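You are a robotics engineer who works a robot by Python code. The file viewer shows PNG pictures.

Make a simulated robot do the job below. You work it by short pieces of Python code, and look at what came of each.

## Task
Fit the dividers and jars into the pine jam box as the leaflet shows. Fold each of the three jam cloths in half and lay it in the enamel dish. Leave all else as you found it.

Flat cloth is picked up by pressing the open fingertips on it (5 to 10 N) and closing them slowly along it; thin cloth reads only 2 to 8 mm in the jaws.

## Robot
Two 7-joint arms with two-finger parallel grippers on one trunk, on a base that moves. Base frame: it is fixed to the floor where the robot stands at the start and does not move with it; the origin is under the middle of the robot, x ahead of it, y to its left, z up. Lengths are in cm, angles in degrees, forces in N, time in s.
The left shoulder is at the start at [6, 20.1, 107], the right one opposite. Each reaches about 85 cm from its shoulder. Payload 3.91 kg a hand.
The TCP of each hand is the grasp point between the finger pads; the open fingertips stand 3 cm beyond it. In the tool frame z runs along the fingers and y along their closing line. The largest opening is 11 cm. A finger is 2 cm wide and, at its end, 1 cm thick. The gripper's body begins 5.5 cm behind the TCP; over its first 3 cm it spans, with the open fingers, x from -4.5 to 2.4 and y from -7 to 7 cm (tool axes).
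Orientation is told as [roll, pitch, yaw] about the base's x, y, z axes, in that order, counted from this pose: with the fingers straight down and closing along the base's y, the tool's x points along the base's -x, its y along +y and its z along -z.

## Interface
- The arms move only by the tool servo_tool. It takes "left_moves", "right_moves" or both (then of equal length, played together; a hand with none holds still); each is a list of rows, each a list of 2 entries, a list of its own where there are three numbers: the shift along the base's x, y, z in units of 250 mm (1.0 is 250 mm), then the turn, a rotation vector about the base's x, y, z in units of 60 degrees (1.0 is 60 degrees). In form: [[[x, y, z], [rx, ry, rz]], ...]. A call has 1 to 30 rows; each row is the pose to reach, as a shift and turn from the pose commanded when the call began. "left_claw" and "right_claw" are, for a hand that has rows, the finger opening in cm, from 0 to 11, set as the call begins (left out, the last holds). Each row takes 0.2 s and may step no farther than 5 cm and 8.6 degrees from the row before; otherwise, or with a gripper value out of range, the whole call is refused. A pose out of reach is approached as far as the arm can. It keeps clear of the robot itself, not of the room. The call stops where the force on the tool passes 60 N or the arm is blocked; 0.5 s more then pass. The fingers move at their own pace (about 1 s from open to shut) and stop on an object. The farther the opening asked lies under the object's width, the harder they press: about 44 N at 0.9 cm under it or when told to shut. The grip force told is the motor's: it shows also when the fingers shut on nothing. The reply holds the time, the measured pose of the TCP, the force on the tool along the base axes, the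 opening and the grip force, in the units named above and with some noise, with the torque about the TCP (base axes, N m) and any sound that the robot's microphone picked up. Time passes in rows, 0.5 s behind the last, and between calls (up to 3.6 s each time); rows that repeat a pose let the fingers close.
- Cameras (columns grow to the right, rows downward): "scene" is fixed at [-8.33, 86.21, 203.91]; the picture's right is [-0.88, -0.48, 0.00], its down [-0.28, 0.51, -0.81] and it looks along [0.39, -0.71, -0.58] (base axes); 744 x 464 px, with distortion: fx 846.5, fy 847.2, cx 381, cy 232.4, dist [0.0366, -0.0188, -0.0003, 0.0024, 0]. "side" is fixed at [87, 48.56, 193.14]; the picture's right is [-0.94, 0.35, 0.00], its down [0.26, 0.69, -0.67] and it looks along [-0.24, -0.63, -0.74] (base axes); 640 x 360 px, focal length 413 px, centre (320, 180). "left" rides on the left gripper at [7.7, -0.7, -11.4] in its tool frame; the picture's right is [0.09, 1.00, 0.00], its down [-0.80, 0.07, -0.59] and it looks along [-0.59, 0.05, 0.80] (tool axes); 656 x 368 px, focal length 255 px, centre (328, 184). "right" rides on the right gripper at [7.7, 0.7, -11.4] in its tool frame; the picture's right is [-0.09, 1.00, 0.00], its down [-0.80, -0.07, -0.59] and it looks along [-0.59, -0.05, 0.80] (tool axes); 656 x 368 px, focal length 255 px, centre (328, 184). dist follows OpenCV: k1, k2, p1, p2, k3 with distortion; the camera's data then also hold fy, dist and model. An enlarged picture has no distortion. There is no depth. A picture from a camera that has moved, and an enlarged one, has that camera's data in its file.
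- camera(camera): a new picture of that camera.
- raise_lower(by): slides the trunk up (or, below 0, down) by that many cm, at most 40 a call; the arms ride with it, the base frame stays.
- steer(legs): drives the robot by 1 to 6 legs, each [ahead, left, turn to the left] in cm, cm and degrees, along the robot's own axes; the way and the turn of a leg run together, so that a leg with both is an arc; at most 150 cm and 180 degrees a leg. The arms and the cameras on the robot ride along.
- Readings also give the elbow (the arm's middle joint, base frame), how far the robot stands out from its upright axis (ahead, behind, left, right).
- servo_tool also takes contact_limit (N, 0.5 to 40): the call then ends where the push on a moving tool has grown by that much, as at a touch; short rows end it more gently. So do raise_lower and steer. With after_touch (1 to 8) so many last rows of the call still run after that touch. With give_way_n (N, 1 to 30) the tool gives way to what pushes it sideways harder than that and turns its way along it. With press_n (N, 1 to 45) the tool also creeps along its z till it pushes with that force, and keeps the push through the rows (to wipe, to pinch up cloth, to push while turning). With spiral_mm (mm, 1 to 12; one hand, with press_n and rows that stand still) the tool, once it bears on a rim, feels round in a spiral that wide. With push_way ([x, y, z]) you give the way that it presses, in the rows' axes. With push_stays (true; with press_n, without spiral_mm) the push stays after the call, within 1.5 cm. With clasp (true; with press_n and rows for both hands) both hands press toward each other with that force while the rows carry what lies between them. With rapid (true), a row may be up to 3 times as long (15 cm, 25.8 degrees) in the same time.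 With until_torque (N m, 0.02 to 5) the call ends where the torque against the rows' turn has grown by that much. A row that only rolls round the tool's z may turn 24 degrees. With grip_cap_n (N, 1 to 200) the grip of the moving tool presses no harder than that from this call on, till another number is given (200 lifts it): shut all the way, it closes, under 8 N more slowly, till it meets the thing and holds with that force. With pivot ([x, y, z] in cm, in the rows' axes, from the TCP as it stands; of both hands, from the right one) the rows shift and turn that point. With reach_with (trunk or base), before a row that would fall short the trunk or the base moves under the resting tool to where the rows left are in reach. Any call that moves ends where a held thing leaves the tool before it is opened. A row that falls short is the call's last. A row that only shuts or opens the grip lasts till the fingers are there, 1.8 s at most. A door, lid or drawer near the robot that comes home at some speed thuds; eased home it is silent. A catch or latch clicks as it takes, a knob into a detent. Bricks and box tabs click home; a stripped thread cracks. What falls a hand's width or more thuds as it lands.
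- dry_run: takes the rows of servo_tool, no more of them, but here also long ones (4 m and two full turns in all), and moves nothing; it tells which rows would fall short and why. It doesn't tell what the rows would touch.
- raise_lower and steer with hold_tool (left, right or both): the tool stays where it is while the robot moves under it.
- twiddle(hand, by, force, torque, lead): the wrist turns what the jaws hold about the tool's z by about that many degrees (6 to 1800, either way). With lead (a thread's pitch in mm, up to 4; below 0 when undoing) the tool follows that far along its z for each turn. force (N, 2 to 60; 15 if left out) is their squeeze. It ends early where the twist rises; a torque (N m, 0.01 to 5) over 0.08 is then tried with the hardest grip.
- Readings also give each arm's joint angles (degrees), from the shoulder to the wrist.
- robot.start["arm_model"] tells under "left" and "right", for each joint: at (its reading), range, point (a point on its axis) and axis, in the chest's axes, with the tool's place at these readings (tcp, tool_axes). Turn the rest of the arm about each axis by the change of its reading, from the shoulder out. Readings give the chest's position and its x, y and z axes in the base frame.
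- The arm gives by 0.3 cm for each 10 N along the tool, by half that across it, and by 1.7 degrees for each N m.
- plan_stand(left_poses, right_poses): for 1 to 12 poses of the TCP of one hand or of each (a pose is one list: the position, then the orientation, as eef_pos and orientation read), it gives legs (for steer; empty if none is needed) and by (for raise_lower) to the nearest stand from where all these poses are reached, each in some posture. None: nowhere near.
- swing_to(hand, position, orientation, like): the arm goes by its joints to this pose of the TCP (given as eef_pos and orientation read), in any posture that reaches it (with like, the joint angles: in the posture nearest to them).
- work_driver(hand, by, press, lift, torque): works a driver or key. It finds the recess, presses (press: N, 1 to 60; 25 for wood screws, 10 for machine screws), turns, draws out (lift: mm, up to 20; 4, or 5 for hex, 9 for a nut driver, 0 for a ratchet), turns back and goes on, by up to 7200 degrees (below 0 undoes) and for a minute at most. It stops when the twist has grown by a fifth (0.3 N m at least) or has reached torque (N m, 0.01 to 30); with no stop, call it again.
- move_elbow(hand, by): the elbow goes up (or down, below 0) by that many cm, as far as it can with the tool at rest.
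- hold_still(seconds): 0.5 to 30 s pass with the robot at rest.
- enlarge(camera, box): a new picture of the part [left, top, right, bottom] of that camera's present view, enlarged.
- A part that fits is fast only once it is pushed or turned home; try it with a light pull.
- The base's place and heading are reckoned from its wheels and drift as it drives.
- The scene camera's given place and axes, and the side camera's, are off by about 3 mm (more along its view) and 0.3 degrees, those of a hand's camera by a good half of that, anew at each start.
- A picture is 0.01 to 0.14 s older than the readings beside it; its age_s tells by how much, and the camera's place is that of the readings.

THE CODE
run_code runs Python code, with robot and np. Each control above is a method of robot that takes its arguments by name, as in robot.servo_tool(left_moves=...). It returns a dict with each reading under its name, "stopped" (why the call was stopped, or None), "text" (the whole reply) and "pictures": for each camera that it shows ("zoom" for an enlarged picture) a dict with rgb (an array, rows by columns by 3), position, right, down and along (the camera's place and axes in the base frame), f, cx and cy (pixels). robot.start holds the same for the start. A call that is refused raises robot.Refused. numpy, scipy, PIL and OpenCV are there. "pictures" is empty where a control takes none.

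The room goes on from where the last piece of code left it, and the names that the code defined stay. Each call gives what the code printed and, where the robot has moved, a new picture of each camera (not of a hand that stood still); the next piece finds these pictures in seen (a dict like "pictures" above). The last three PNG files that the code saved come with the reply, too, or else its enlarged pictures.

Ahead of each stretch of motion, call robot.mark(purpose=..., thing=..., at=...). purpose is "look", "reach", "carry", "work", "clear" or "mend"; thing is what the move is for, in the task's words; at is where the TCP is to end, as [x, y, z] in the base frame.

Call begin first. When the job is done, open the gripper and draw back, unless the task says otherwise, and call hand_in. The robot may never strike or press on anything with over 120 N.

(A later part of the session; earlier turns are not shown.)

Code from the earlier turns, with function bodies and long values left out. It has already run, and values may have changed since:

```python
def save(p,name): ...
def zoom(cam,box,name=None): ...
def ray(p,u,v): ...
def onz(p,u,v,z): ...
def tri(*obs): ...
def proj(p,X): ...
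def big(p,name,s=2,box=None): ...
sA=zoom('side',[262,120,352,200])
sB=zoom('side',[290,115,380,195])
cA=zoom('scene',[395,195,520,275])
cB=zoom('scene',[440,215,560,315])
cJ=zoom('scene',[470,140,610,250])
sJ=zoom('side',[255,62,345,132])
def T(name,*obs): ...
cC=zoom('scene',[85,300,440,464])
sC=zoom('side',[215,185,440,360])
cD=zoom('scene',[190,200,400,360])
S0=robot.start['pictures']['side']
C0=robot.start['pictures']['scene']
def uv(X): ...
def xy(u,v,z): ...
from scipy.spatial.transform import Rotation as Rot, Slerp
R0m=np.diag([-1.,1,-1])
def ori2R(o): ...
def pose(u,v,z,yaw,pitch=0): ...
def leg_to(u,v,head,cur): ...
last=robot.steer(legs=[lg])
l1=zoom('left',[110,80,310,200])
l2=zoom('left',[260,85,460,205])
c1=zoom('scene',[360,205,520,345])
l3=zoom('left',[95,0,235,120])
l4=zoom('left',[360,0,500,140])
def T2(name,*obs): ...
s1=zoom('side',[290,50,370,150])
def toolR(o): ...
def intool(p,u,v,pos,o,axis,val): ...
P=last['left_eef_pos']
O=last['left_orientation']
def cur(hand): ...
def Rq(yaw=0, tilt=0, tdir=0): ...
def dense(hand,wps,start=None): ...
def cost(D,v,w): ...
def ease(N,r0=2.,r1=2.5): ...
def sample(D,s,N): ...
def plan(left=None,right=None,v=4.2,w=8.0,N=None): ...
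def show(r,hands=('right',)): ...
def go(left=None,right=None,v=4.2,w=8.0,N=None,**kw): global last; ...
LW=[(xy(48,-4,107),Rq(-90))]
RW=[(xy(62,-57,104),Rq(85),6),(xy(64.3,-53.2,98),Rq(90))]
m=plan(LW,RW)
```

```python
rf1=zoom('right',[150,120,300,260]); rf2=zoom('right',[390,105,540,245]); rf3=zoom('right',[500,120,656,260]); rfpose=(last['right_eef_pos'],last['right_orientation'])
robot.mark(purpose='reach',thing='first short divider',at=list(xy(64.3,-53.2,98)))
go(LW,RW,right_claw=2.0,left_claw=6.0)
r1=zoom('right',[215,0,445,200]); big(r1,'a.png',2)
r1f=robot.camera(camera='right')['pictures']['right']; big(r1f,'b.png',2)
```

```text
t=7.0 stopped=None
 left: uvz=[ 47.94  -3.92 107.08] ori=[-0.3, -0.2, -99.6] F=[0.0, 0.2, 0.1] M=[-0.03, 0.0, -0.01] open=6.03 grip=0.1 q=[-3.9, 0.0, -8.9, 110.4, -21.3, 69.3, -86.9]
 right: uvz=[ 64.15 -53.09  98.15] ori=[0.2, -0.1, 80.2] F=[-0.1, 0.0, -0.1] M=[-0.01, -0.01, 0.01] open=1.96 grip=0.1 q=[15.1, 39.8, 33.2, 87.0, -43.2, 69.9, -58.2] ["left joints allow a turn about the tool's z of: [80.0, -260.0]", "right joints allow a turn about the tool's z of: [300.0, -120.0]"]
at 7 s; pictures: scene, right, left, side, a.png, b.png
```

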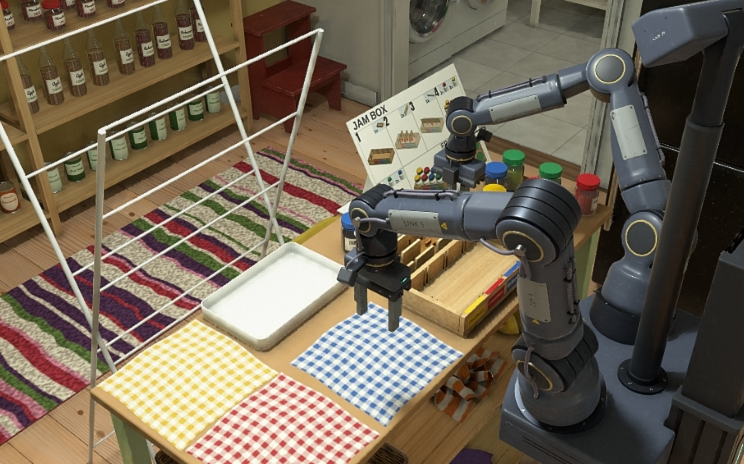

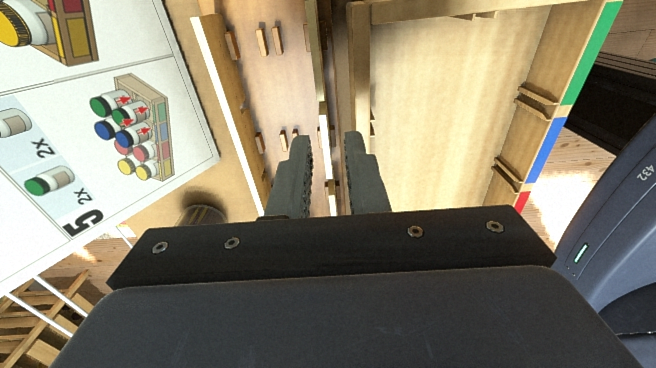

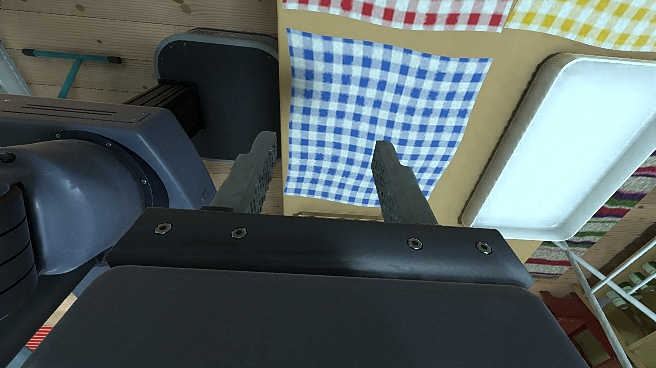

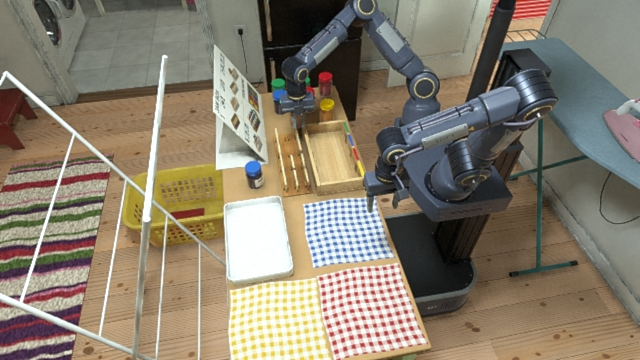

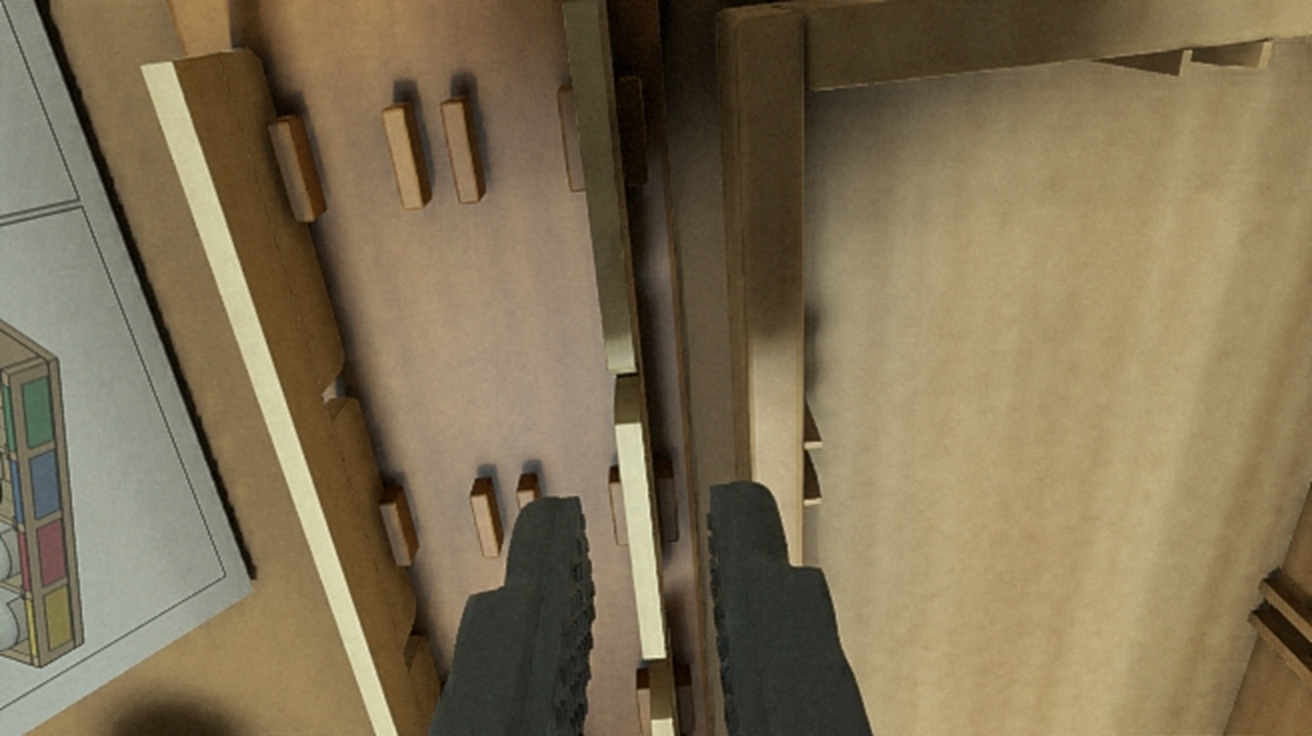

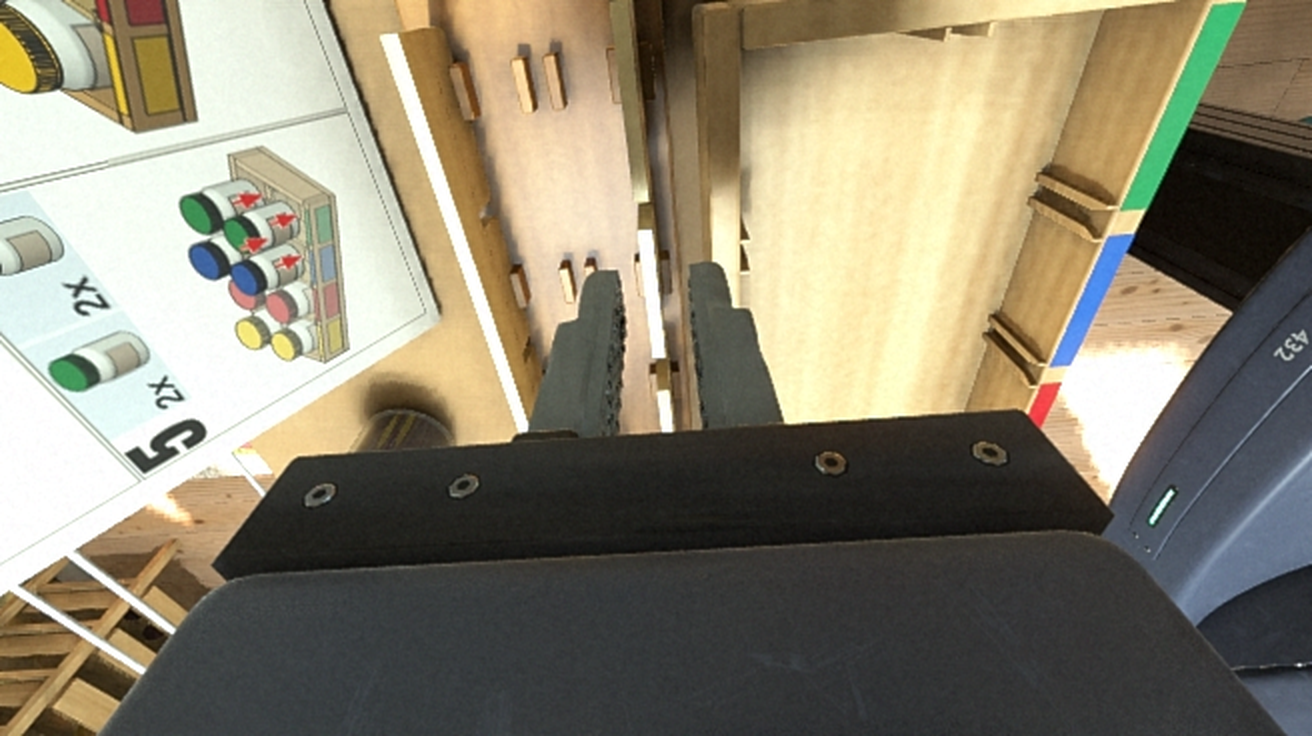

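```python
r1pose=(last['right_eef_pos'],last['right_orientation'])
r2=zoom('right',[470,0,640,215]); 
r3=zoom('right',[480,70,600,200]); big(r3,'a.png',2)
big(rf1,'b.png',2); big(rf2,'c.png',2)
```

```text
at 7 s; pictures: a.png, b.png, c.png
```

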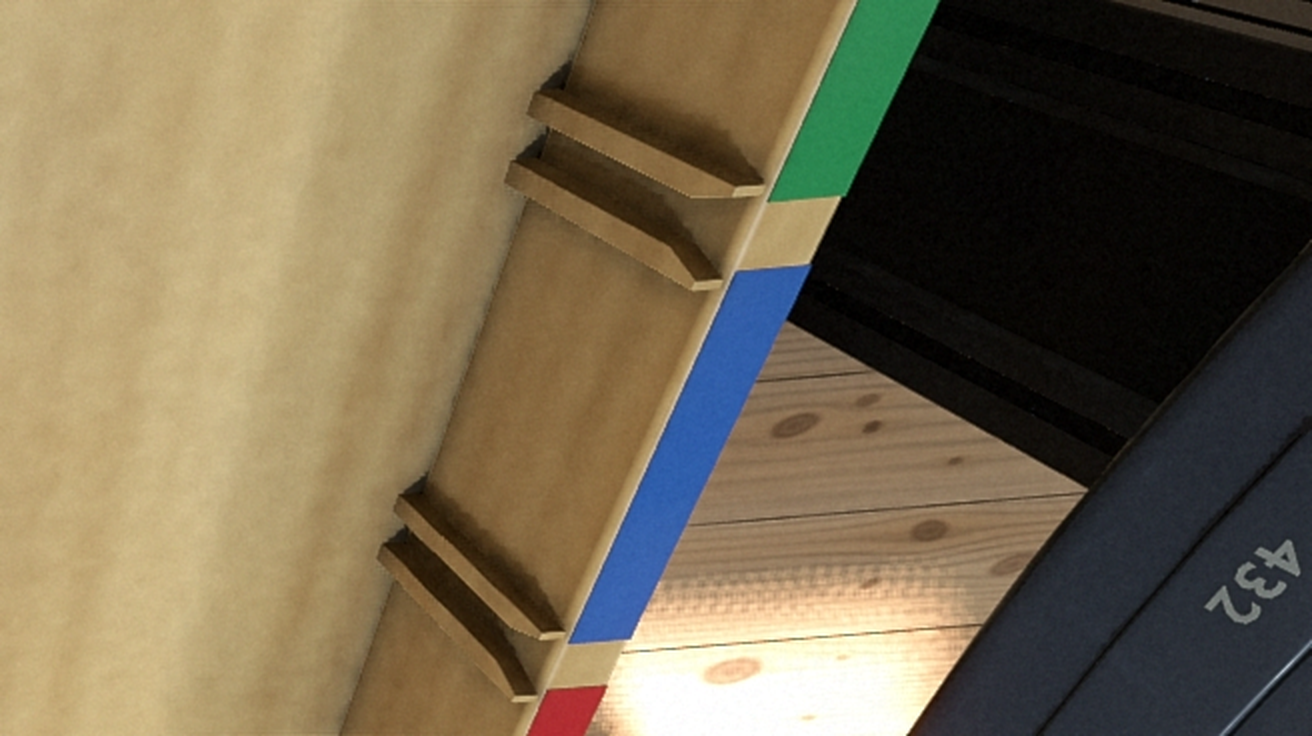

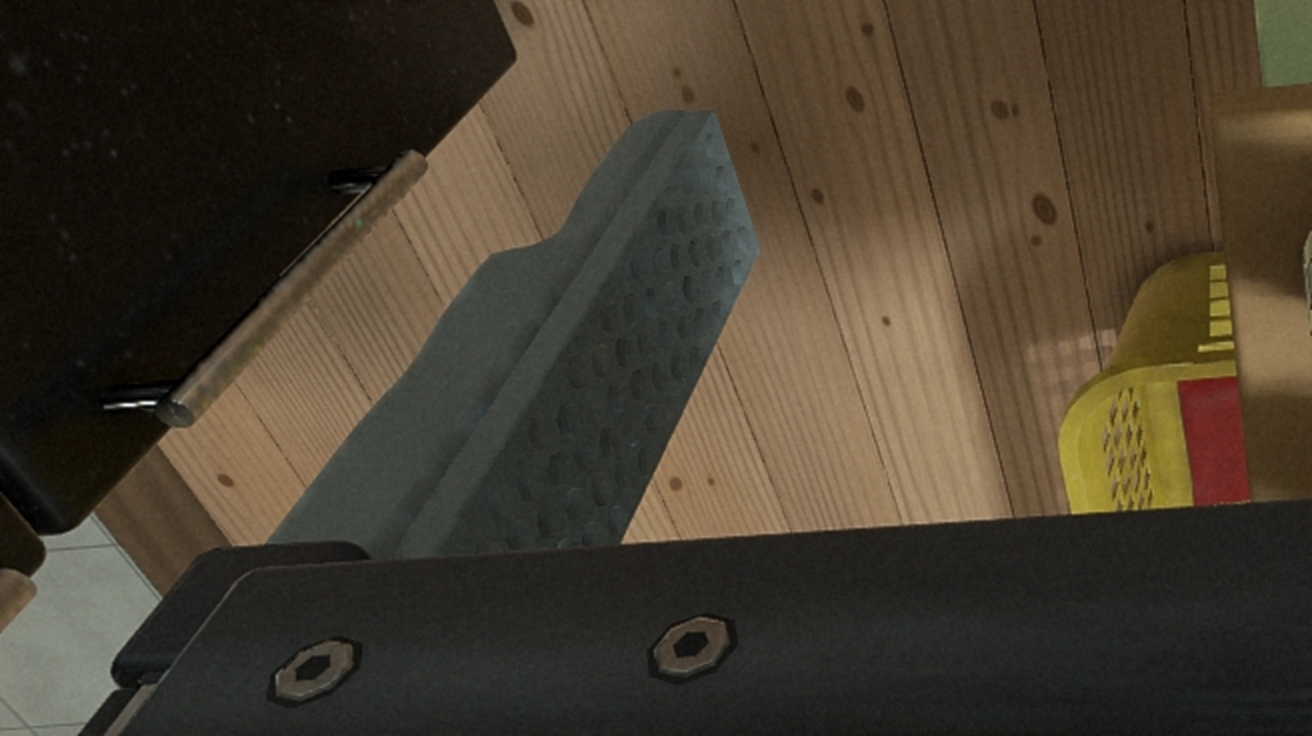

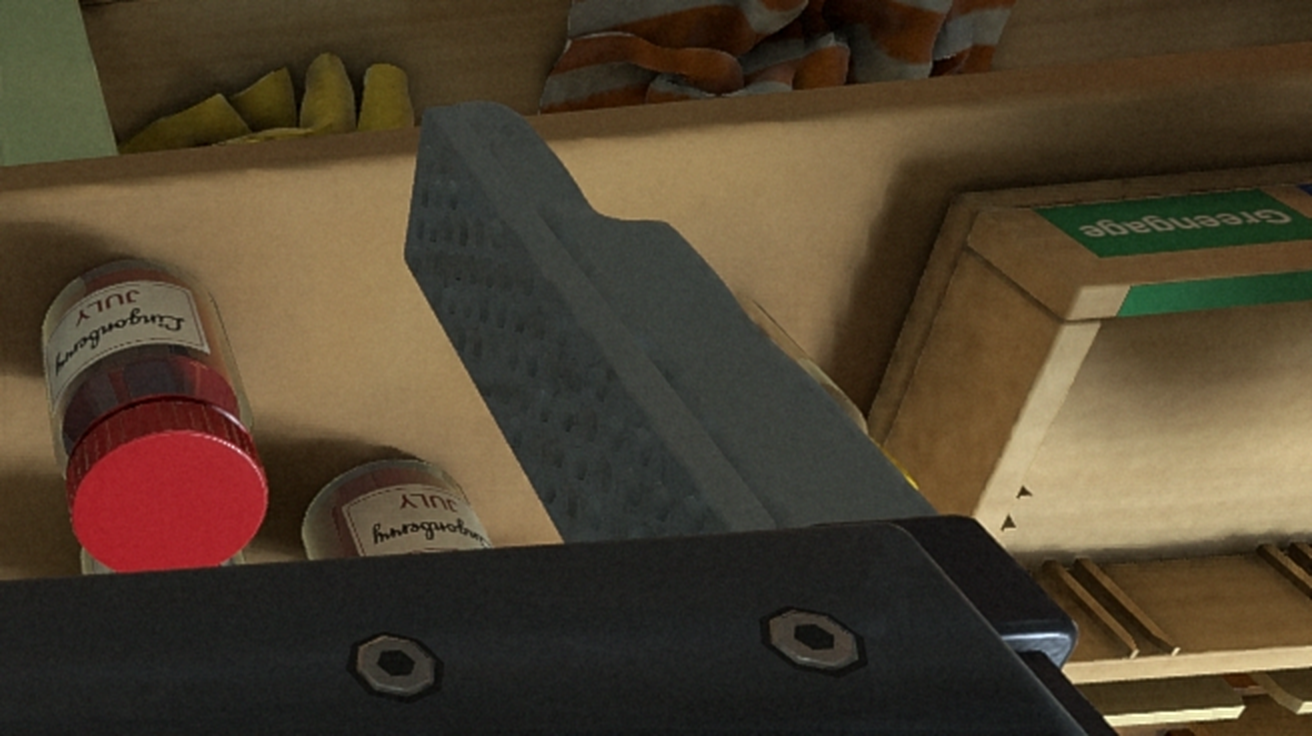

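```python
from scipy.optimize import least_squares
def tag(c,*ps):
    for p in ps: p['cam']=c
tag('scene',cA,cB,cJ,cC,cD,c1,C0); tag('side',sA,sB,sJ,sC,s1,S0); tag('left',l1,l2,l3,l4); tag('right',r1,r1f,r2,r3,rf1,rf2,rf3)
OBS={
'g1':[(cJ,525,130),(sJ,416,213)],'b1':[(cJ,379,230),(sJ,432,326)],'g2':[(cJ,832,238),(sJ,671,183)],'r1':[(cJ,714,363),(sJ,722,298)],
'r2':[(cJ,1148,332),(sJ,902,145),(rf2,169,503)],'y1':[(cJ,363,421),(sJ,598,453)],'y2':[(cJ,740,575),(sJ,920,420)],'b2':[(c1,171,82),(sA,154,417)],
'gRi':[(cB,1080,272),(sB,711,61),(rf2,1117,317)],'gRo':[(cB,1115,286),(sB,734,59),(rf2,1130,286)],
'gLi':[(cB,942,402),(sB,745,160),(r3,768,202)],'gLo':[(cB,977,416),(sB,769,158),(r3,846,196)],
'bRi':[(cB,921,421),(sB,751,176),(r3,734,271)],'bRo':[(cB,956,435),(sB,775,174),(r3,811,264)],
'bLi':[(cB,774,557),(sB,788,282),(r3,568,644)],'bLo':[(cB,809,573),(sB,813,279),(r3,632,639)],
'rRi':[(cB,751,579),(sB,795,298),(r3,547,690)],'rRo':[(cB,787,594),(sB,819,295),(r3,608,685)],
'rLi':[(cB,598,721),(sB,835,410)],'rLo':[(cB,634,738),(sB,860,407)],
'yRi':[(c1,1016,596),(sB,842,428)],'yRo':[(c1,1044,609),(sB,867,425)],'yLi':[(c1,903,706),(sB,884,548)],'yLo':[(c1,928,718),(sB,909,546)],
'g1a':[(l1,675,211),(c1,920,197),(cA,849,456),(r1,813,443),(rf2,1131,651)],'g1b':[(l1,750,216),(c1,899,214),(cA,813,487),(r1,813,501),(rf2,1173,648)],
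'g2a':[(l2,170,209),(c1,796,299),(cA,633,636)],'g2b':[(l2,243,213),(c1,774,318),(cA,594,669)],
'g3a':[(l2,575,236),(c1,666,408)],'g3b':[(l2,648,241),(c1,644,428)],
'eR1':[(l3,428,183),(r1,1267,54),(cA,1355,449)],'eR2':[(l3,461,283),(r1,1187,62),(cA,1298,424)],
'floorFR':[(l1,425,118),(c1,1017,208)],
'S1R':[(l1,299,371),(c1,953,59),(sA,533,49)],'S1L':[(l1,1004,414),(c1,733,237),(sA,584,267),(r1,654,657)],
'S1nL':[(r1,628,424),(cA,699,385)],
'S2R':[(l2,186,391),(c1,698,267),(sA,592,303),(r1,662,719)],'S2L':[(l2,862,432),(c1,452,464),(sA,650,552)],
'S3R':[(l2,190,545),(c1,607,226),(sA,499,316)],'S3L':[(l2,825,581),(c1,361,420),(sA,551,566)],
'LL':[(l2,782,713),(c1,276,375),(sA,449,581)],'LR':[(cA,603,95),(sA,358,74),(r1,157,64)],
'bFL':[(cC,857,484),(sC,585,342)],'bNL':[(cC,1259,747),(sC,919,298)],'rFR':[(cC,820,519),(sC,596,375)],'rNR':[(cC,1241,779),(sC,934,321)],'yFR':[(cC,463,296),(sC,240,433)],
'bFR':[(c1,287,635),(sC,540,80)],
}
SAMEZ=[['g1','b1','g2','r1','r2','y1','y2','b2'],['gRi','gRo','gLi','gLo','bRi','bRo','bLi','bLo','rRi','rRo','rLi','rLo','yRi','yRo','yLi','yLo'],
 ['g1a','g1b','g2a','g2b','g3a','g3b','eR1','eR2'],['S1R','S1L','S2R','S2L','S3R','S3L','LL','LR','S1nL'],['bFL','bNL','rFR','rNR','yFR','bFR']]
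# finger features: name, picture, pose, u, v, sign, half opening
FING=[('step',rf1,rfpose,490,254,-1,5.5),('step',rf2,rfpose,668,222,1,5.5),('step',r1,r1pose,469,594,-1,1.0),('step',r1,r1pose,822,568,1,1.0),
('sc1',rf1,rfpose,314,671,-1,0),('sc1',rf2,rfpose,813,640,1,0),('sc2',rf1,rfpose,692,647,-1,0),('sc2',rf2,rfpose,395,664,1,0),
('tipA',rf1,rfpose,715,112,-1,5.5),('tipA',rf2,rfpose,423,111,1,5.5),('tipB',rf1,rfpose,760,252,-1,5.5),('tipB',rf2,rfpose,404,256,1,5.5),
('tipA',r1,r1pose,579,497,-1,1.0),('tipA',r1,r1pose,711,487,1,1.0)]
F0={'step':[1,1.4,-.2],'sc1':[2.4,5,-4.5],'sc2':[2.4,2.7,-4.5],'tipA':[0.95,0,2.8],'tipB':[-0.95,0,2.8]}
CAMS=['scene','side','left','right']; CORR={c:np.zeros(6) for c in CAMS}
def fix(p,cam=None,corr=None):
    c=(corr or CORR)[cam or p['cam']]
    A=np.stack([p['right'],p['down'],p['along']],1); Uu,_,Vt=np.linalg.svd(A); A=Uu@Vt
    q=dict(p); q['position']=np.array(p['position'])+A@c[:3]
    A=A@Rot.from_rotvec(c[3:],degrees=True).as_matrix(); q['right'],q['down'],q['along']=A.T
    return q
def solve(verbose=True):
    global CORR,PT,FP
    names=list(OBS); fn=list(F0)
    x0=np.r_[np.zeros(24),np.concatenate([tri(*[(p,u/2,v/2) for p,u,v in OBS[n]])[0] for n in names]),np.concatenate([F0[k] for k in fn])]
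    def unpack(x):
        return {c:x[6*i:6*i+6] for i,c in enumerate(CAMS)},{n:x[24+3*i:27+3*i] for i,n in enumerate(names)},{k:x[24+3*len(names)+3*i:27+3*len(names)+3*i] for i,k in enumerate(fn)}
    def res(x,rep=False):
        co,pt,fp=unpack(x); R=[]; cache={}
        def fx(p):
            if id(p) not in cache: cache[id(p)]=fix(p,corr=co)
            return cache[id(p)]
        for c in CAMS:
            s=(.6,.35) if c in('scene','side') else (.17,.17)
            R+=list(co[c][:3]/s[0])+list(co[c][3:]/s[1])
        for n in names:
            for p,u,v in OBS[n]:
                q=fx(p); d=np.linalg.norm(pt[n]-q['position']); e=(proj(q,pt[n])-[u/2,v/2])*d/q['f']
                R+=list(e/0.05)
                if rep and np.linalg.norm(e)>0.1: print('res',n,p['cam'],e)
        for g in SAMEZ:
            z=np.array([pt[n][2] for n in g]); R+=list((z-z.mean())/0.04)
        for k,p,(P,O),u,v,sg,ho in FING:
            t=fp[k]; X=np.array(P)+toolR(O)@np.array([t[0],sg*(t[1]+ho),t[2]]); q=fx(p); d=np.linalg.norm(X-q['position'])
            e=(proj(q,X)-[u/2,v/2])*d/q['f']; R+=list(e/0.03)
            if rep and np.linalg.norm(e)>0.05: print('res',k,e)
        for k in fn: R+=list((fp[k]-F0[k])/1.0)
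        R+=[(fp['tipA'][0]+fp['tipB'][0])/0.04,(fp['tipA'][2]-fp['tipB'][2])/0.04,fp['tipA'][1]/0.05,fp['tipB'][1]/0.05,(fp['sc1'][0]-fp['sc2'][0])/.02,(fp['sc1'][2]-fp['sc2'][2])/.02]
        return np.array(R)
    s=least_squares(res,x0,loss='soft_l1',f_scale=2.,max_nfev=25)
    CORR,PT,FP=unpack(s.x)
    if verbose:
        res(s.x,True); print(CORR); print(FP)
        for n in names: print(n,uv(PT[n]),end='; ')
solve()
```

```text
res floorFR scene [-0.14 -0.01]
res step [-0.03 -0.06]
res tipA [0.02 0.05]
res tipA [0.01 0.05]
res tipA [-0.05 -0.05]
{'scene': array([-0.03,  0.05,  0.04, -0.15, -0.15,  0.02]), 'side': array([-0.03,  0.1 , -0.38,  0.05, -0.19, -0.26]), 'left': array([ 0.25, -0.01, -0.13,  0.13, -0.07,  0.04]), 'right': array([-0.13, -0.05,  0.24, -0.19,  0.29,  0.05])}
{'step': array([ 1.06,  1.42, -0.19]), 'sc1': array([ 2.64,  4.37, -6.77]), 'sc2': array([ 2.64,  2.4 , -6.76]), 'tipA': array([0.94, 0.07, 2.83]), 'tipB': array([-0.92,  0.06,  2.82])}
g1 [ 68.08 -84.61  93.22]; b1 [ 68.37 -76.8   93.23]; g2 [ 57.57 -84.8   93.23]; r1 [ 56.81 -76.55  93.23]; r2 [ 47.69 -85.89  93.19]; y1 [ 63.09 -67.57  93.23]; y2 [ 50.63 -67.33  93.24]; b2 [ 82.15 -37.47  93.25]; gRi [ 46.06 -58.69  89.97]; gRo [ 45.07 -58.72  89.94]; gLi [ 46.03 -52.09  89.95]; gLo [ 45.01 -52.08  89.96]; bRi [ 46.03 -51.08  89.94]; bRo [ 45.01 -51.09  89.95]; bLi [ 45.98 -44.47  89.96]; bLo [ 44.96 -44.47  89.97]; rRi [ 45.96 -43.46  89.96]; rRo [ 44.96 -43.47  89.97]; rLi [ 45.92 -36.92  89.96]; rLo [ 44.93 -36.89  89.96]; yRi [ 45.93 -35.87  89.98]; yRo [ 44.91 -35.88  89.97]; yLi [ 45.86 -29.34  89.95]; yLo [ 44.91 -29.29  89.95]; g1a [ 60.53 -52.18  89.85]; g1b [ 60.5  -50.82  89.88]; g2a [ 60.5  -44.6   89.86]; g2b [ 60.47 -43.24  89.87]; g3a [ 60.44 -37.    89.85]; g3b [ 60.4  -35.64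  89.86]; eR1 [ 52.78 -58.63  89.88]; eR2 [ 54.14 -58.64  89.87]; floorFR [ 60.66 -58.82  85.53]; S1R [ 64.59 -60.42  89.5 ]; S1L [ 64.5  -46.53  89.51]; S1nL [ 64.58 -52.83  89.5 ]; S2R [ 64.49 -44.43  89.49]; S2L [ 64.4  -30.55  89.52]; S3R [ 68.29 -44.42  89.48]; S3L [ 68.18 -30.51  89.52]; LL [ 72.02 -30.66  89.48]; LR [ 72.18 -60.21  89.5 ]; bFL [67.69 -0.36 84.26]; bNL [42.67  0.51 84.26]; rFR [67.4   2.43 84.27]; rNR [42.15  2.5  84.26]; yFR [92.63  2.31 84.25]; bFR [ 67.12 -25.22  84.26];
at 7 s; pictures: none, as the robot has not moved
```

```python
BY=0.37
def claw(hand,o,n=1,**kw):
    global last
    last=robot.servo_tool(**{hand+'_moves':[[[0,0,0],[0,0,0]]]*n,hand+'_claw':o},**kw); show(last,[hand]); return last
robot.mark(purpose='reach',thing='first short divider',at=list(xy(64.55,-53.47,89.8)))
go(right=[(xy(64.55,-53.47,94),Rq(90+BY),2),(xy(64.55,-53.47,89.8),Rq(90+BY))],v=2.2)
ra=zoom('right',[255,0,405,215]); big(ra,'a.png',2); rapose=(last['right_eef_pos'],last['right_orientation'])
```

```text
t=8.8 stopped=None
 right: uvz=[ 64.57 -53.45  89.76] ori=[-0.3, 0.0, 80.7] F=[0.1, 0.0, 0.1] M=[0.0, 0.02, 0.0] open=1.96 grip=0.1 q=[16.9, 47.8, 29.6, 89.8, -50.1, 59.7, -55.1] ["right joints allow a turn about the tool's z of: [300.0, -120.0]"]
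at 9 s; pictures: scene, right, side, a.png
```

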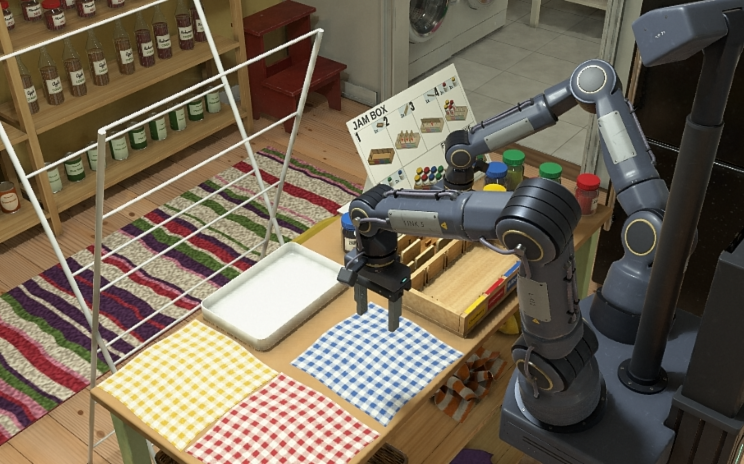

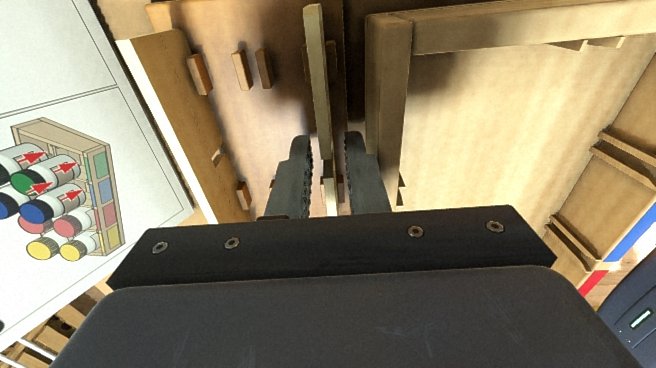

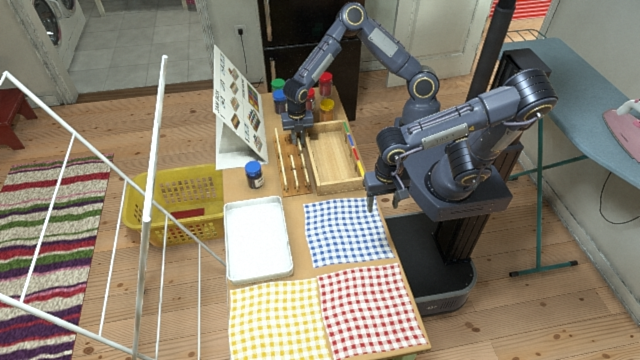

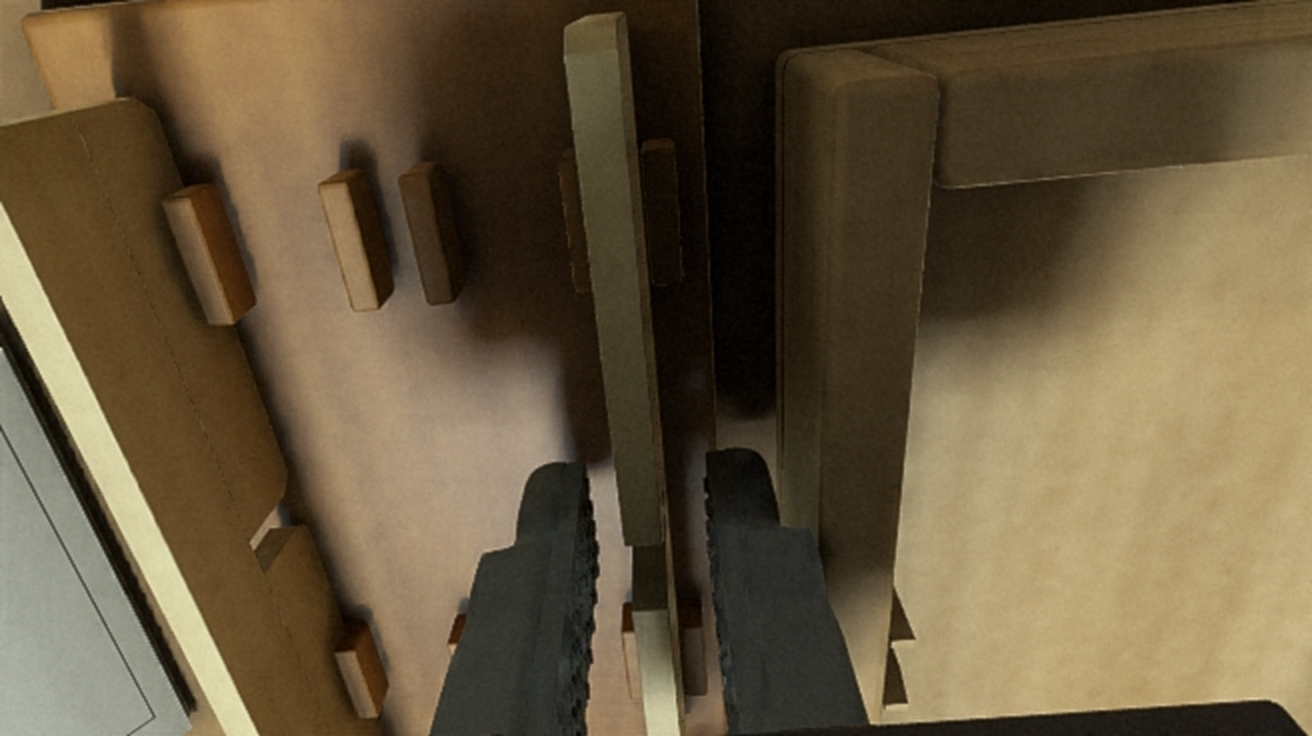

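```python
claw('right',0)
g1pose=(last['right_eef_pos'],last['right_orientation'])
rb=zoom('right',[255,0,405,215])
robot.mark(purpose='carry',thing='first short divider',at=list(xy(53.38,-51.54,90.2)))
go(right=[(xy(64.55,-53.47,97),Rq(90+BY),1.8),(xy(53.38,-51.54,97),Rq(BY+4),1.5),(xy(53.38,-51.54,95.4),Rq(BY))],v=3.0)
rc=zoom('right',[255,0,405,215]); big(rc,'a.png',2); rcpose=(last['right_eef_pos'],last['right_orientation'])
sc=zoom('side',[290,105,370,165]); big(sc,'b.png',2)
```

```text
t=9.5 stopped=None
 right: uvz=[ 64.54 -53.43  89.78] ori=[-0.3, 0.0, 80.7] F=[0.0, 0.0, 0.2] M=[0.0, 0.0, 0.0] open=0.55 grip=44.0 q=[16.9, 47.7, 29.6, 89.9, -50.1, 59.7, -55.1] ["right joints allow a turn about the tool's z of: [300.0, -120.0]"]
t=13.1 stopped=None
 right: uvz=[ 53.4  -51.52  95.42] ori=[-0.1, 0.3, -9.2] F=[-0.2, 0.0, -0.2] M=[0.0, -0.03, 0.0] open=0.55 grip=44.5 q=[3.5, 26.2, 16.0, 112.3, -34.5, 52.4, 34.2] ["right joints allow a turn about the tool's z of: [220.0, -230.0]"]
at 13 s; pictures: scene, right, side, a.png, b.png
```

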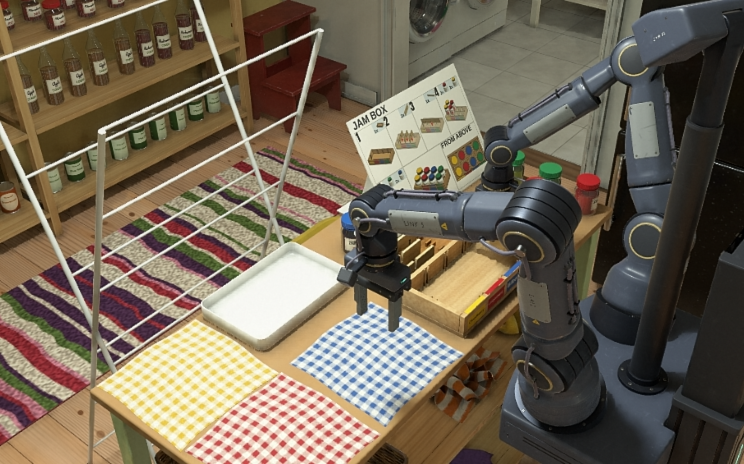

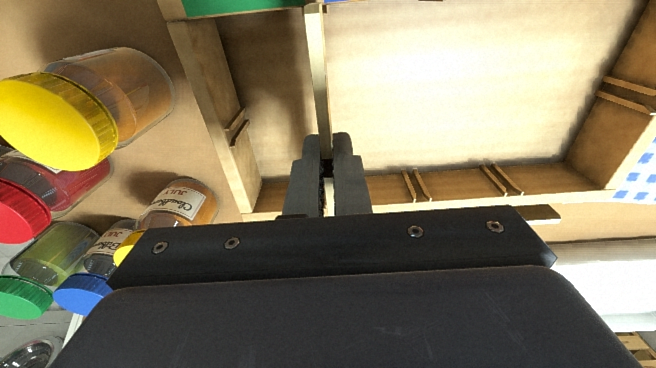

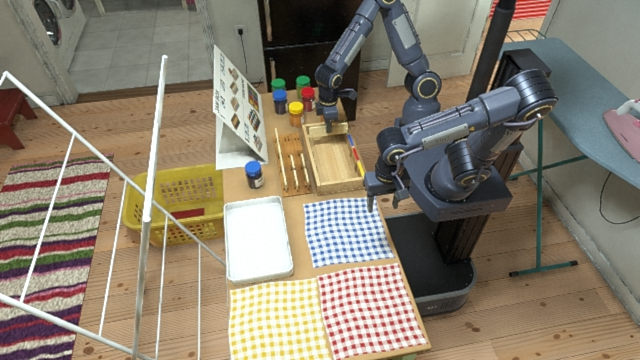

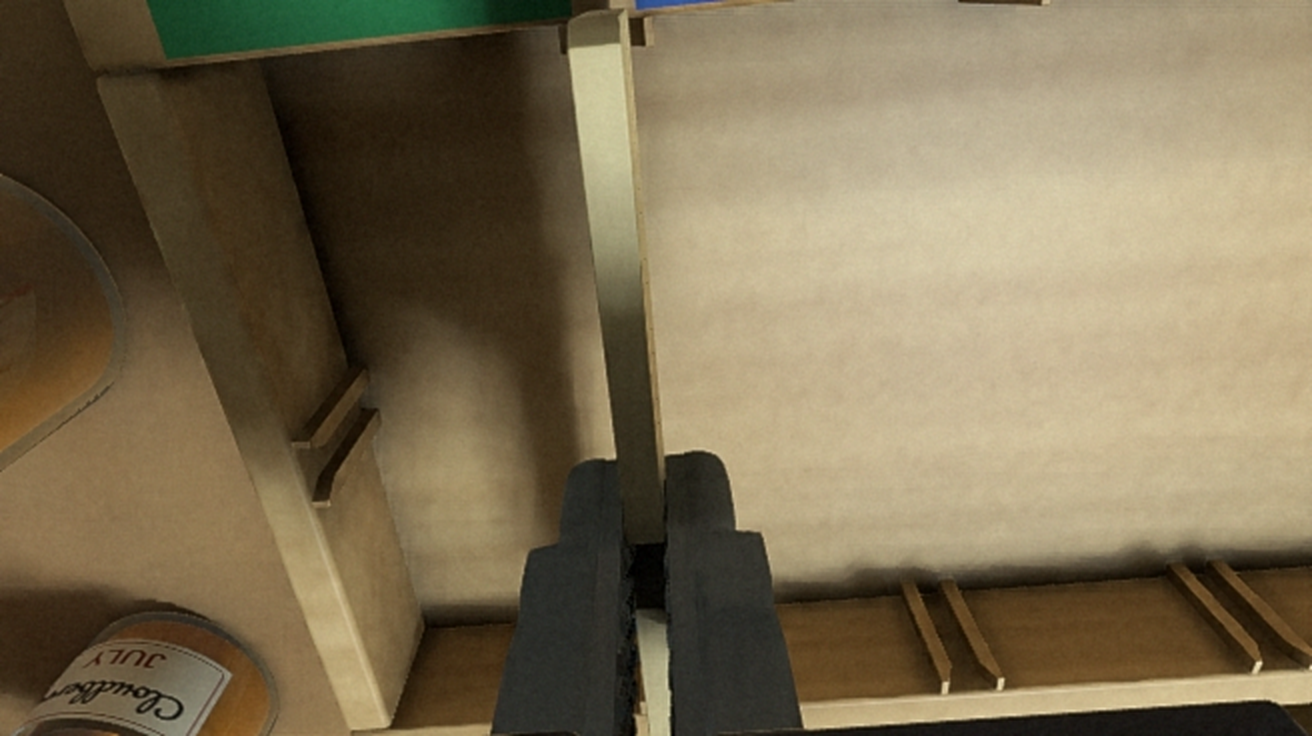

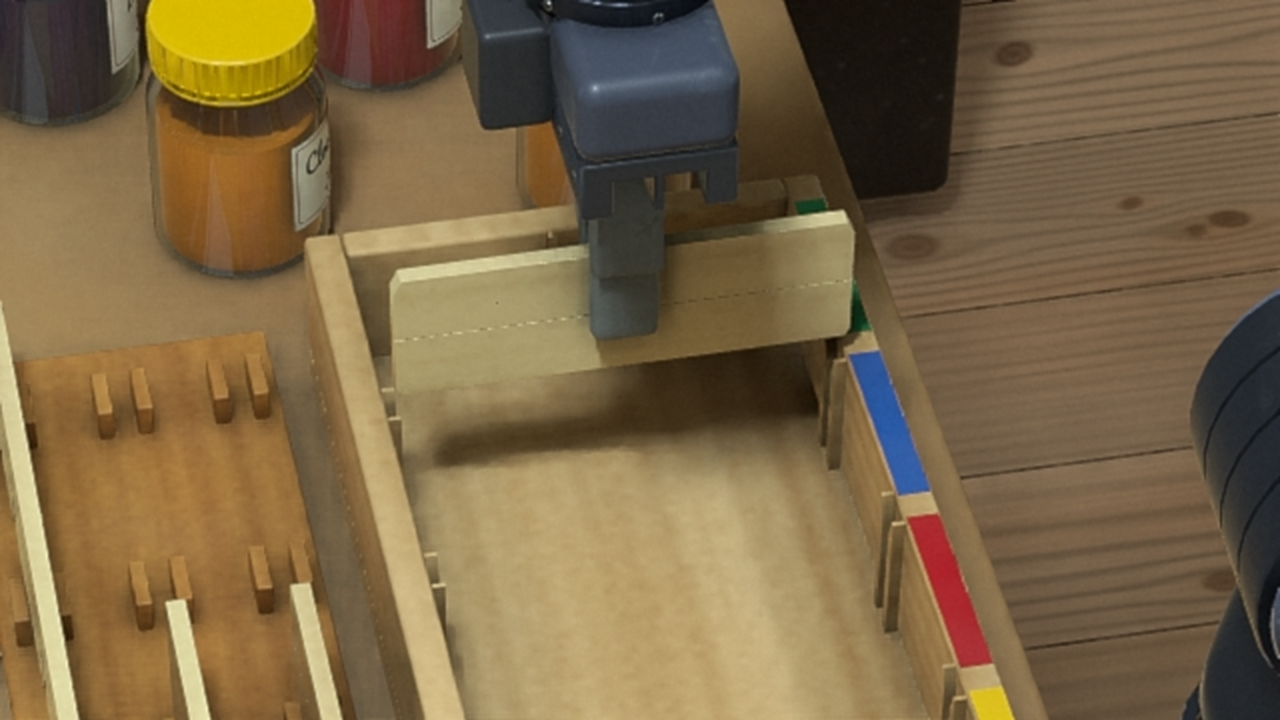

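```python
rd=zoom('right',[262,0,372,62]); big(rd,'a.png',2)
tag('right',ra,rb,rc,rd); tag('side',sc)
OBS['eR1'].append((rc,301,444)); OBS['eR2'].append((rc,321,504)); OBS['g2a'].append((rc,945,688)); OBS['g2b'].append((rc,999,684)); OBS['g3a'].append((rc,1256,666))
OBS['gRi'].append((rc,165,59)); OBS['g1a'].append((ra,904,644)); OBS['g1b'].append((ra,896,707))
OBS['S1R'].append((ra,591,53)); OBS['S1nL'].append((ra,649,610))
solve()
```

```text
res r2 right [0.02 0.1 ]
res floorFR scene [-0.14 -0.01]
res step [0.01 0.05]
res step [-0.04 -0.03]
res step [-0.03 -0.06]
res tipA [0.01 0.05]
res tipA [0.   0.05]
res tipA [-0.05 -0.05]
{'scene': array([-0.09,  0.01,  0.13, -0.15, -0.13,  0.03]), 'side': array([-0.09,  0.08, -0.31,  0.06, -0.18, -0.24]), 'left': array([ 0.22,  0.02, -0.15,  0.13, -0.09,  0.04]), 'right': array([-0.13, -0.08,  0.22, -0.24,  0.28,  0.08])}
{'step': array([ 1.08,  1.42, -0.19]), 'sc1': array([ 2.6 ,  4.43, -6.71]), 'sc2': array([ 2.6 ,  2.43, -6.71]), 'tipA': array([0.94, 0.07, 2.85]), 'tipB': array([-0.92,  0.08,  2.85])}
g1 [ 68.07 -84.62  93.26]; b1 [ 68.36 -76.82  93.27]; g2 [ 57.56 -84.82  93.27]; r1 [ 56.8  -76.57  93.26]; r2 [ 47.69 -85.9   93.23]; y1 [ 63.09 -67.59  93.27]; y2 [ 50.63 -67.35  93.28]; b2 [ 82.15 -37.51  93.29]; gRi [ 46.06 -58.72  90.01]; gRo [ 45.07 -58.74  89.98]; gLi [ 46.04 -52.11  89.98]; gLo [ 45.03 -52.1   90.  ]; bRi [ 46.05 -51.11  89.98]; bRo [ 45.03 -51.11  89.99]; bLi [ 45.99 -44.49  90.  ]; bLo [ 44.97 -44.49  90.01]; rRi [ 45.97 -43.49  89.99]; rRo [ 44.98 -43.5   90.  ]; rLi [ 45.94 -36.94  89.99]; rLo [ 44.95 -36.92  90.  ]; yRi [ 45.95 -35.9   90.01]; yRo [ 44.93 -35.91  90.01]; yLi [ 45.88 -29.37  89.98]; yLo [ 44.93 -29.33  89.99]; g1a [ 60.53 -52.2   89.9 ]; g1b [ 60.51 -50.84  89.92]; g2a [ 60.51 -44.63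  89.9 ]; g2b [ 60.49 -43.28  89.9 ]; g3a [ 60.44 -37.02  89.89]; g3b [ 60.4  -35.67  89.91]; eR1 [ 52.78 -58.66  89.91]; eR2 [ 54.15 -58.66  89.92]; floorFR [ 60.67 -58.85  85.56]; S1R [ 64.6  -60.45  89.53]; S1L [ 64.5  -46.56  89.55]; S1nL [ 64.58 -52.87  89.53]; S2R [ 64.49 -44.46  89.53]; S2L [ 64.41 -30.59  89.56]; S3R [ 68.3  -44.45  89.52]; S3L [ 68.19 -30.55  89.56]; LL [ 72.03 -30.7   89.52]; LR [ 72.16 -60.23  89.54]; bFL [67.71 -0.41 84.3 ]; bNL [42.7   0.47 84.3 ]; rFR [67.43  2.38 84.31]; rNR [42.19  2.46 84.3 ]; yFR [92.64  2.24 84.29]; bFR [ 67.13 -25.27  84.3 ];
at 13 s; pictures: a.png
```

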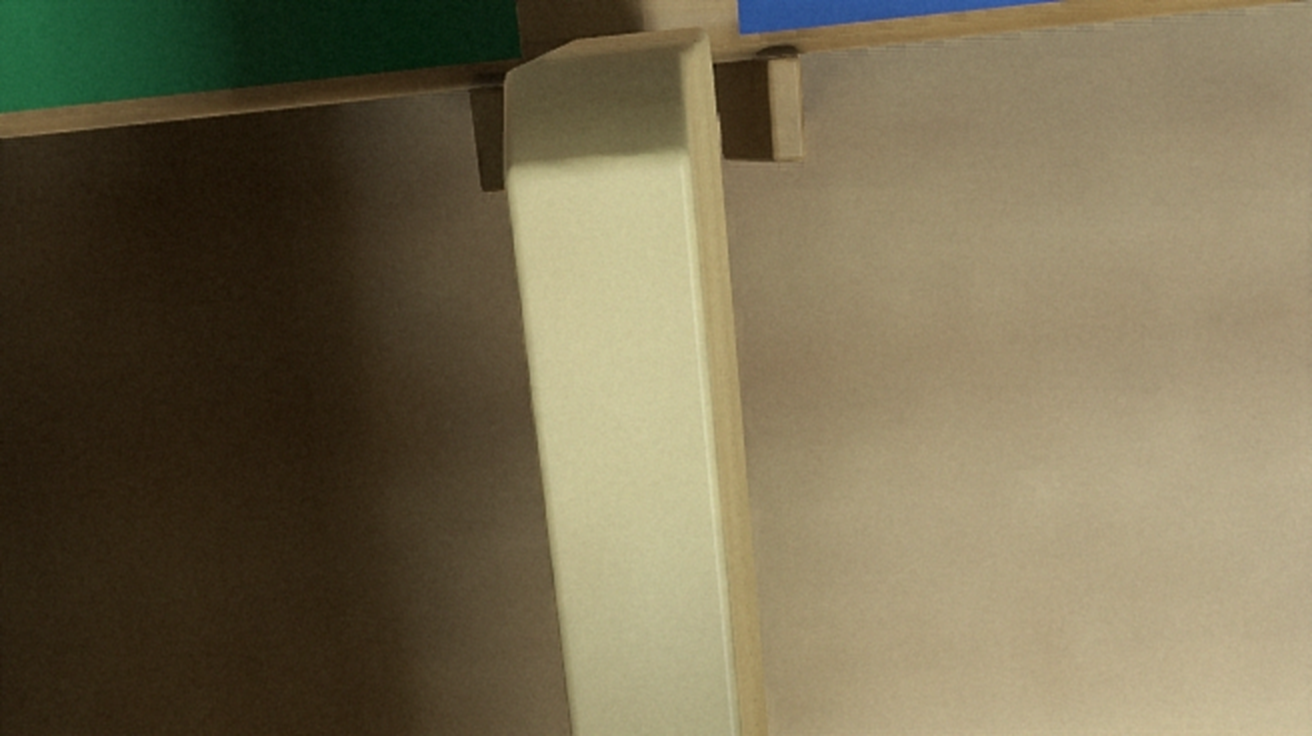

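```python
def G(p,u,v,z,cam=None): return uv(onz(fix(p,cam),u/2,v/2,z))
print('wall inner',G(rd,400,97,89.8),G(rd,900,43,89.8))
print('strip edges',G(rd,520,57,90),G(rd,739,33,90))
print('ribs',G(rd,787,60,89.9),G(rd,790,160,89.9),G(rd,492,190,89.9))
print('div bottom',G(rd,575,41,91.1),G(rd,705,28,91.1),'top',G(rd,508,168,95.15),G(rd,688,162,95.15),'cham',G(rd,505,72,94.8))
# far and near ends from the side camera in the divider's plane
def onv(p,u,v,vv,cam=None):
    o,d=ray(fix(p,cam),u/2,v/2); o=uv(o); d=uv(d); return o+d*(vv-o[1])/d[1]
for u,v in [(390,290),(396,385),(854,228),(851,328),(398,280),(848,220),(400,392),(843,337)]: print(onv(sc,u,v,-51.22))
print('far wall',G(l1,500,203,89.8),G(l1,900,231,89.8),G(l2,400,229,89.8),G(l2,850,260,89.8))
```

```text
wall inner [ 46.13 -52.75  89.8 ] [ 46.11 -50.44  89.8 ]
strip edges [ 46.03 -52.16  90.  ] [ 46.02 -51.17  90.  ]
ribs [ 46.13 -50.96  89.9 ] [ 46.51 -50.98  89.9 ] [ 46.52 -52.36  89.9 ]
div bottom [ 45.97 -51.85  91.1 ] [ 45.97 -51.3   91.1 ] top [ 46.22 -51.88  95.15] [ 46.25 -51.3   95.15] cham [ 45.98 -51.88  94.8 ]
[ 60.52 -51.22  94.79]
[ 60.4  -51.22  90.94]
[ 46.08 -51.22  95.03]
[ 45.97 -51.22  90.98]
[ 60.27 -51.22  95.15]
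[ 46.29 -51.22  95.38]
[ 60.28 -51.22  90.63]
[ 46.21 -51.22  90.64]
far wall [ 60.65 -55.45  89.8 ] [ 60.63 -48.17  89.8 ] [ 60.6  -40.34  89.8 ] [ 60.57 -31.74  89.8 ]
at 13 s; pictures: none, as the robot has not moved
```

```python
go(right=[(xy(53.59,-51.58,95.0),Rq(BY),0.2),(xy(53.59,-51.58,89.9),Rq(BY))],v=0.6,contact_limit=7)
print(last['text'])
re=zoom('right',[255,0,405,215]); big(re,'a.png',2)
sc=zoom('side',[290,105,370,165]); big(sc,'b.png',2)
```

```text
t=16.5 stopped=stopped in row 12 (right hand): the force on the tool changed by as much as was asked; the commanded pose now lies on the row's line, as far along as the tool got
 right: uvz=[ 53.59 -51.67  90.18] ori=[0.2, 0.0, -9.2] F=[0.1, 0.4, -0.2] M=[0.0, 0.0, -0.03] open=0.55 grip=44.2 q=[3.5, 32.7, 12.0, 114.1, -39.8, 43.5, 37.6] ["right joints allow a turn about the tool's z of: [220.0, -230.0]", "stopped in row 12 (right hand): the force on the tool changed by as much as was asked; the commanded pose now lies on the row's line, as far along as the tool got"]
time: 16.5
left_eef_pos: [46.57, -11.88, 107.08]
left_orientation: [-0.3, -0.2, -99.6]
left_force: [-0.1, -0.2, 0.3]
left_moment: [0.02, -0.01, 0.0]
left_opening: 6.03
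left_grip_force: 0.0
left_joint angles: [-3.9, 0.0, -8.9, 110.3, -21.3, 69.4, -87.0]
left_elbow: [18.0, -5.4, 138.7]
right_eef_pos: [44.12, -59.96, 90.18]
right_orientation: [0.2, 0.0, -9.2]
right_force: [0.1, 0.4, -0.2]
right_moment: [0.0, 0.0, -0.03]
right_opening: 0.55
right_grip_force: 44.2
right_joint angles: [3.5, 32.7, 12.0, 114.1, -39.8, 43.5, 37.6]
right_elbow: [25.0, -70.3, 133.3]
right joints allow a turn about the tool's z of: [220.0, -230.0]
trunk travel left (down, up): [-51.4, 7.6]
robot x, y, heading: [6.57, -35.76, -10.2]
stands out: [47.0, 29.0, 41.0, 38.0]
chest position: [6.72, -35.62, 106.95]
chest axes: [[0.9844, -0.1758, -0.0015], [0.1758, 0.9844, -0.0002], [0.0015, 0.0, 1.0]]
stopped in row 12 (right hand): the force on the tool changed by as much as was asked; the commanded pose now lies on the row's line, as far along as the tool got
at 16 s; pictures: scene, right, side, a.png, b.png
```

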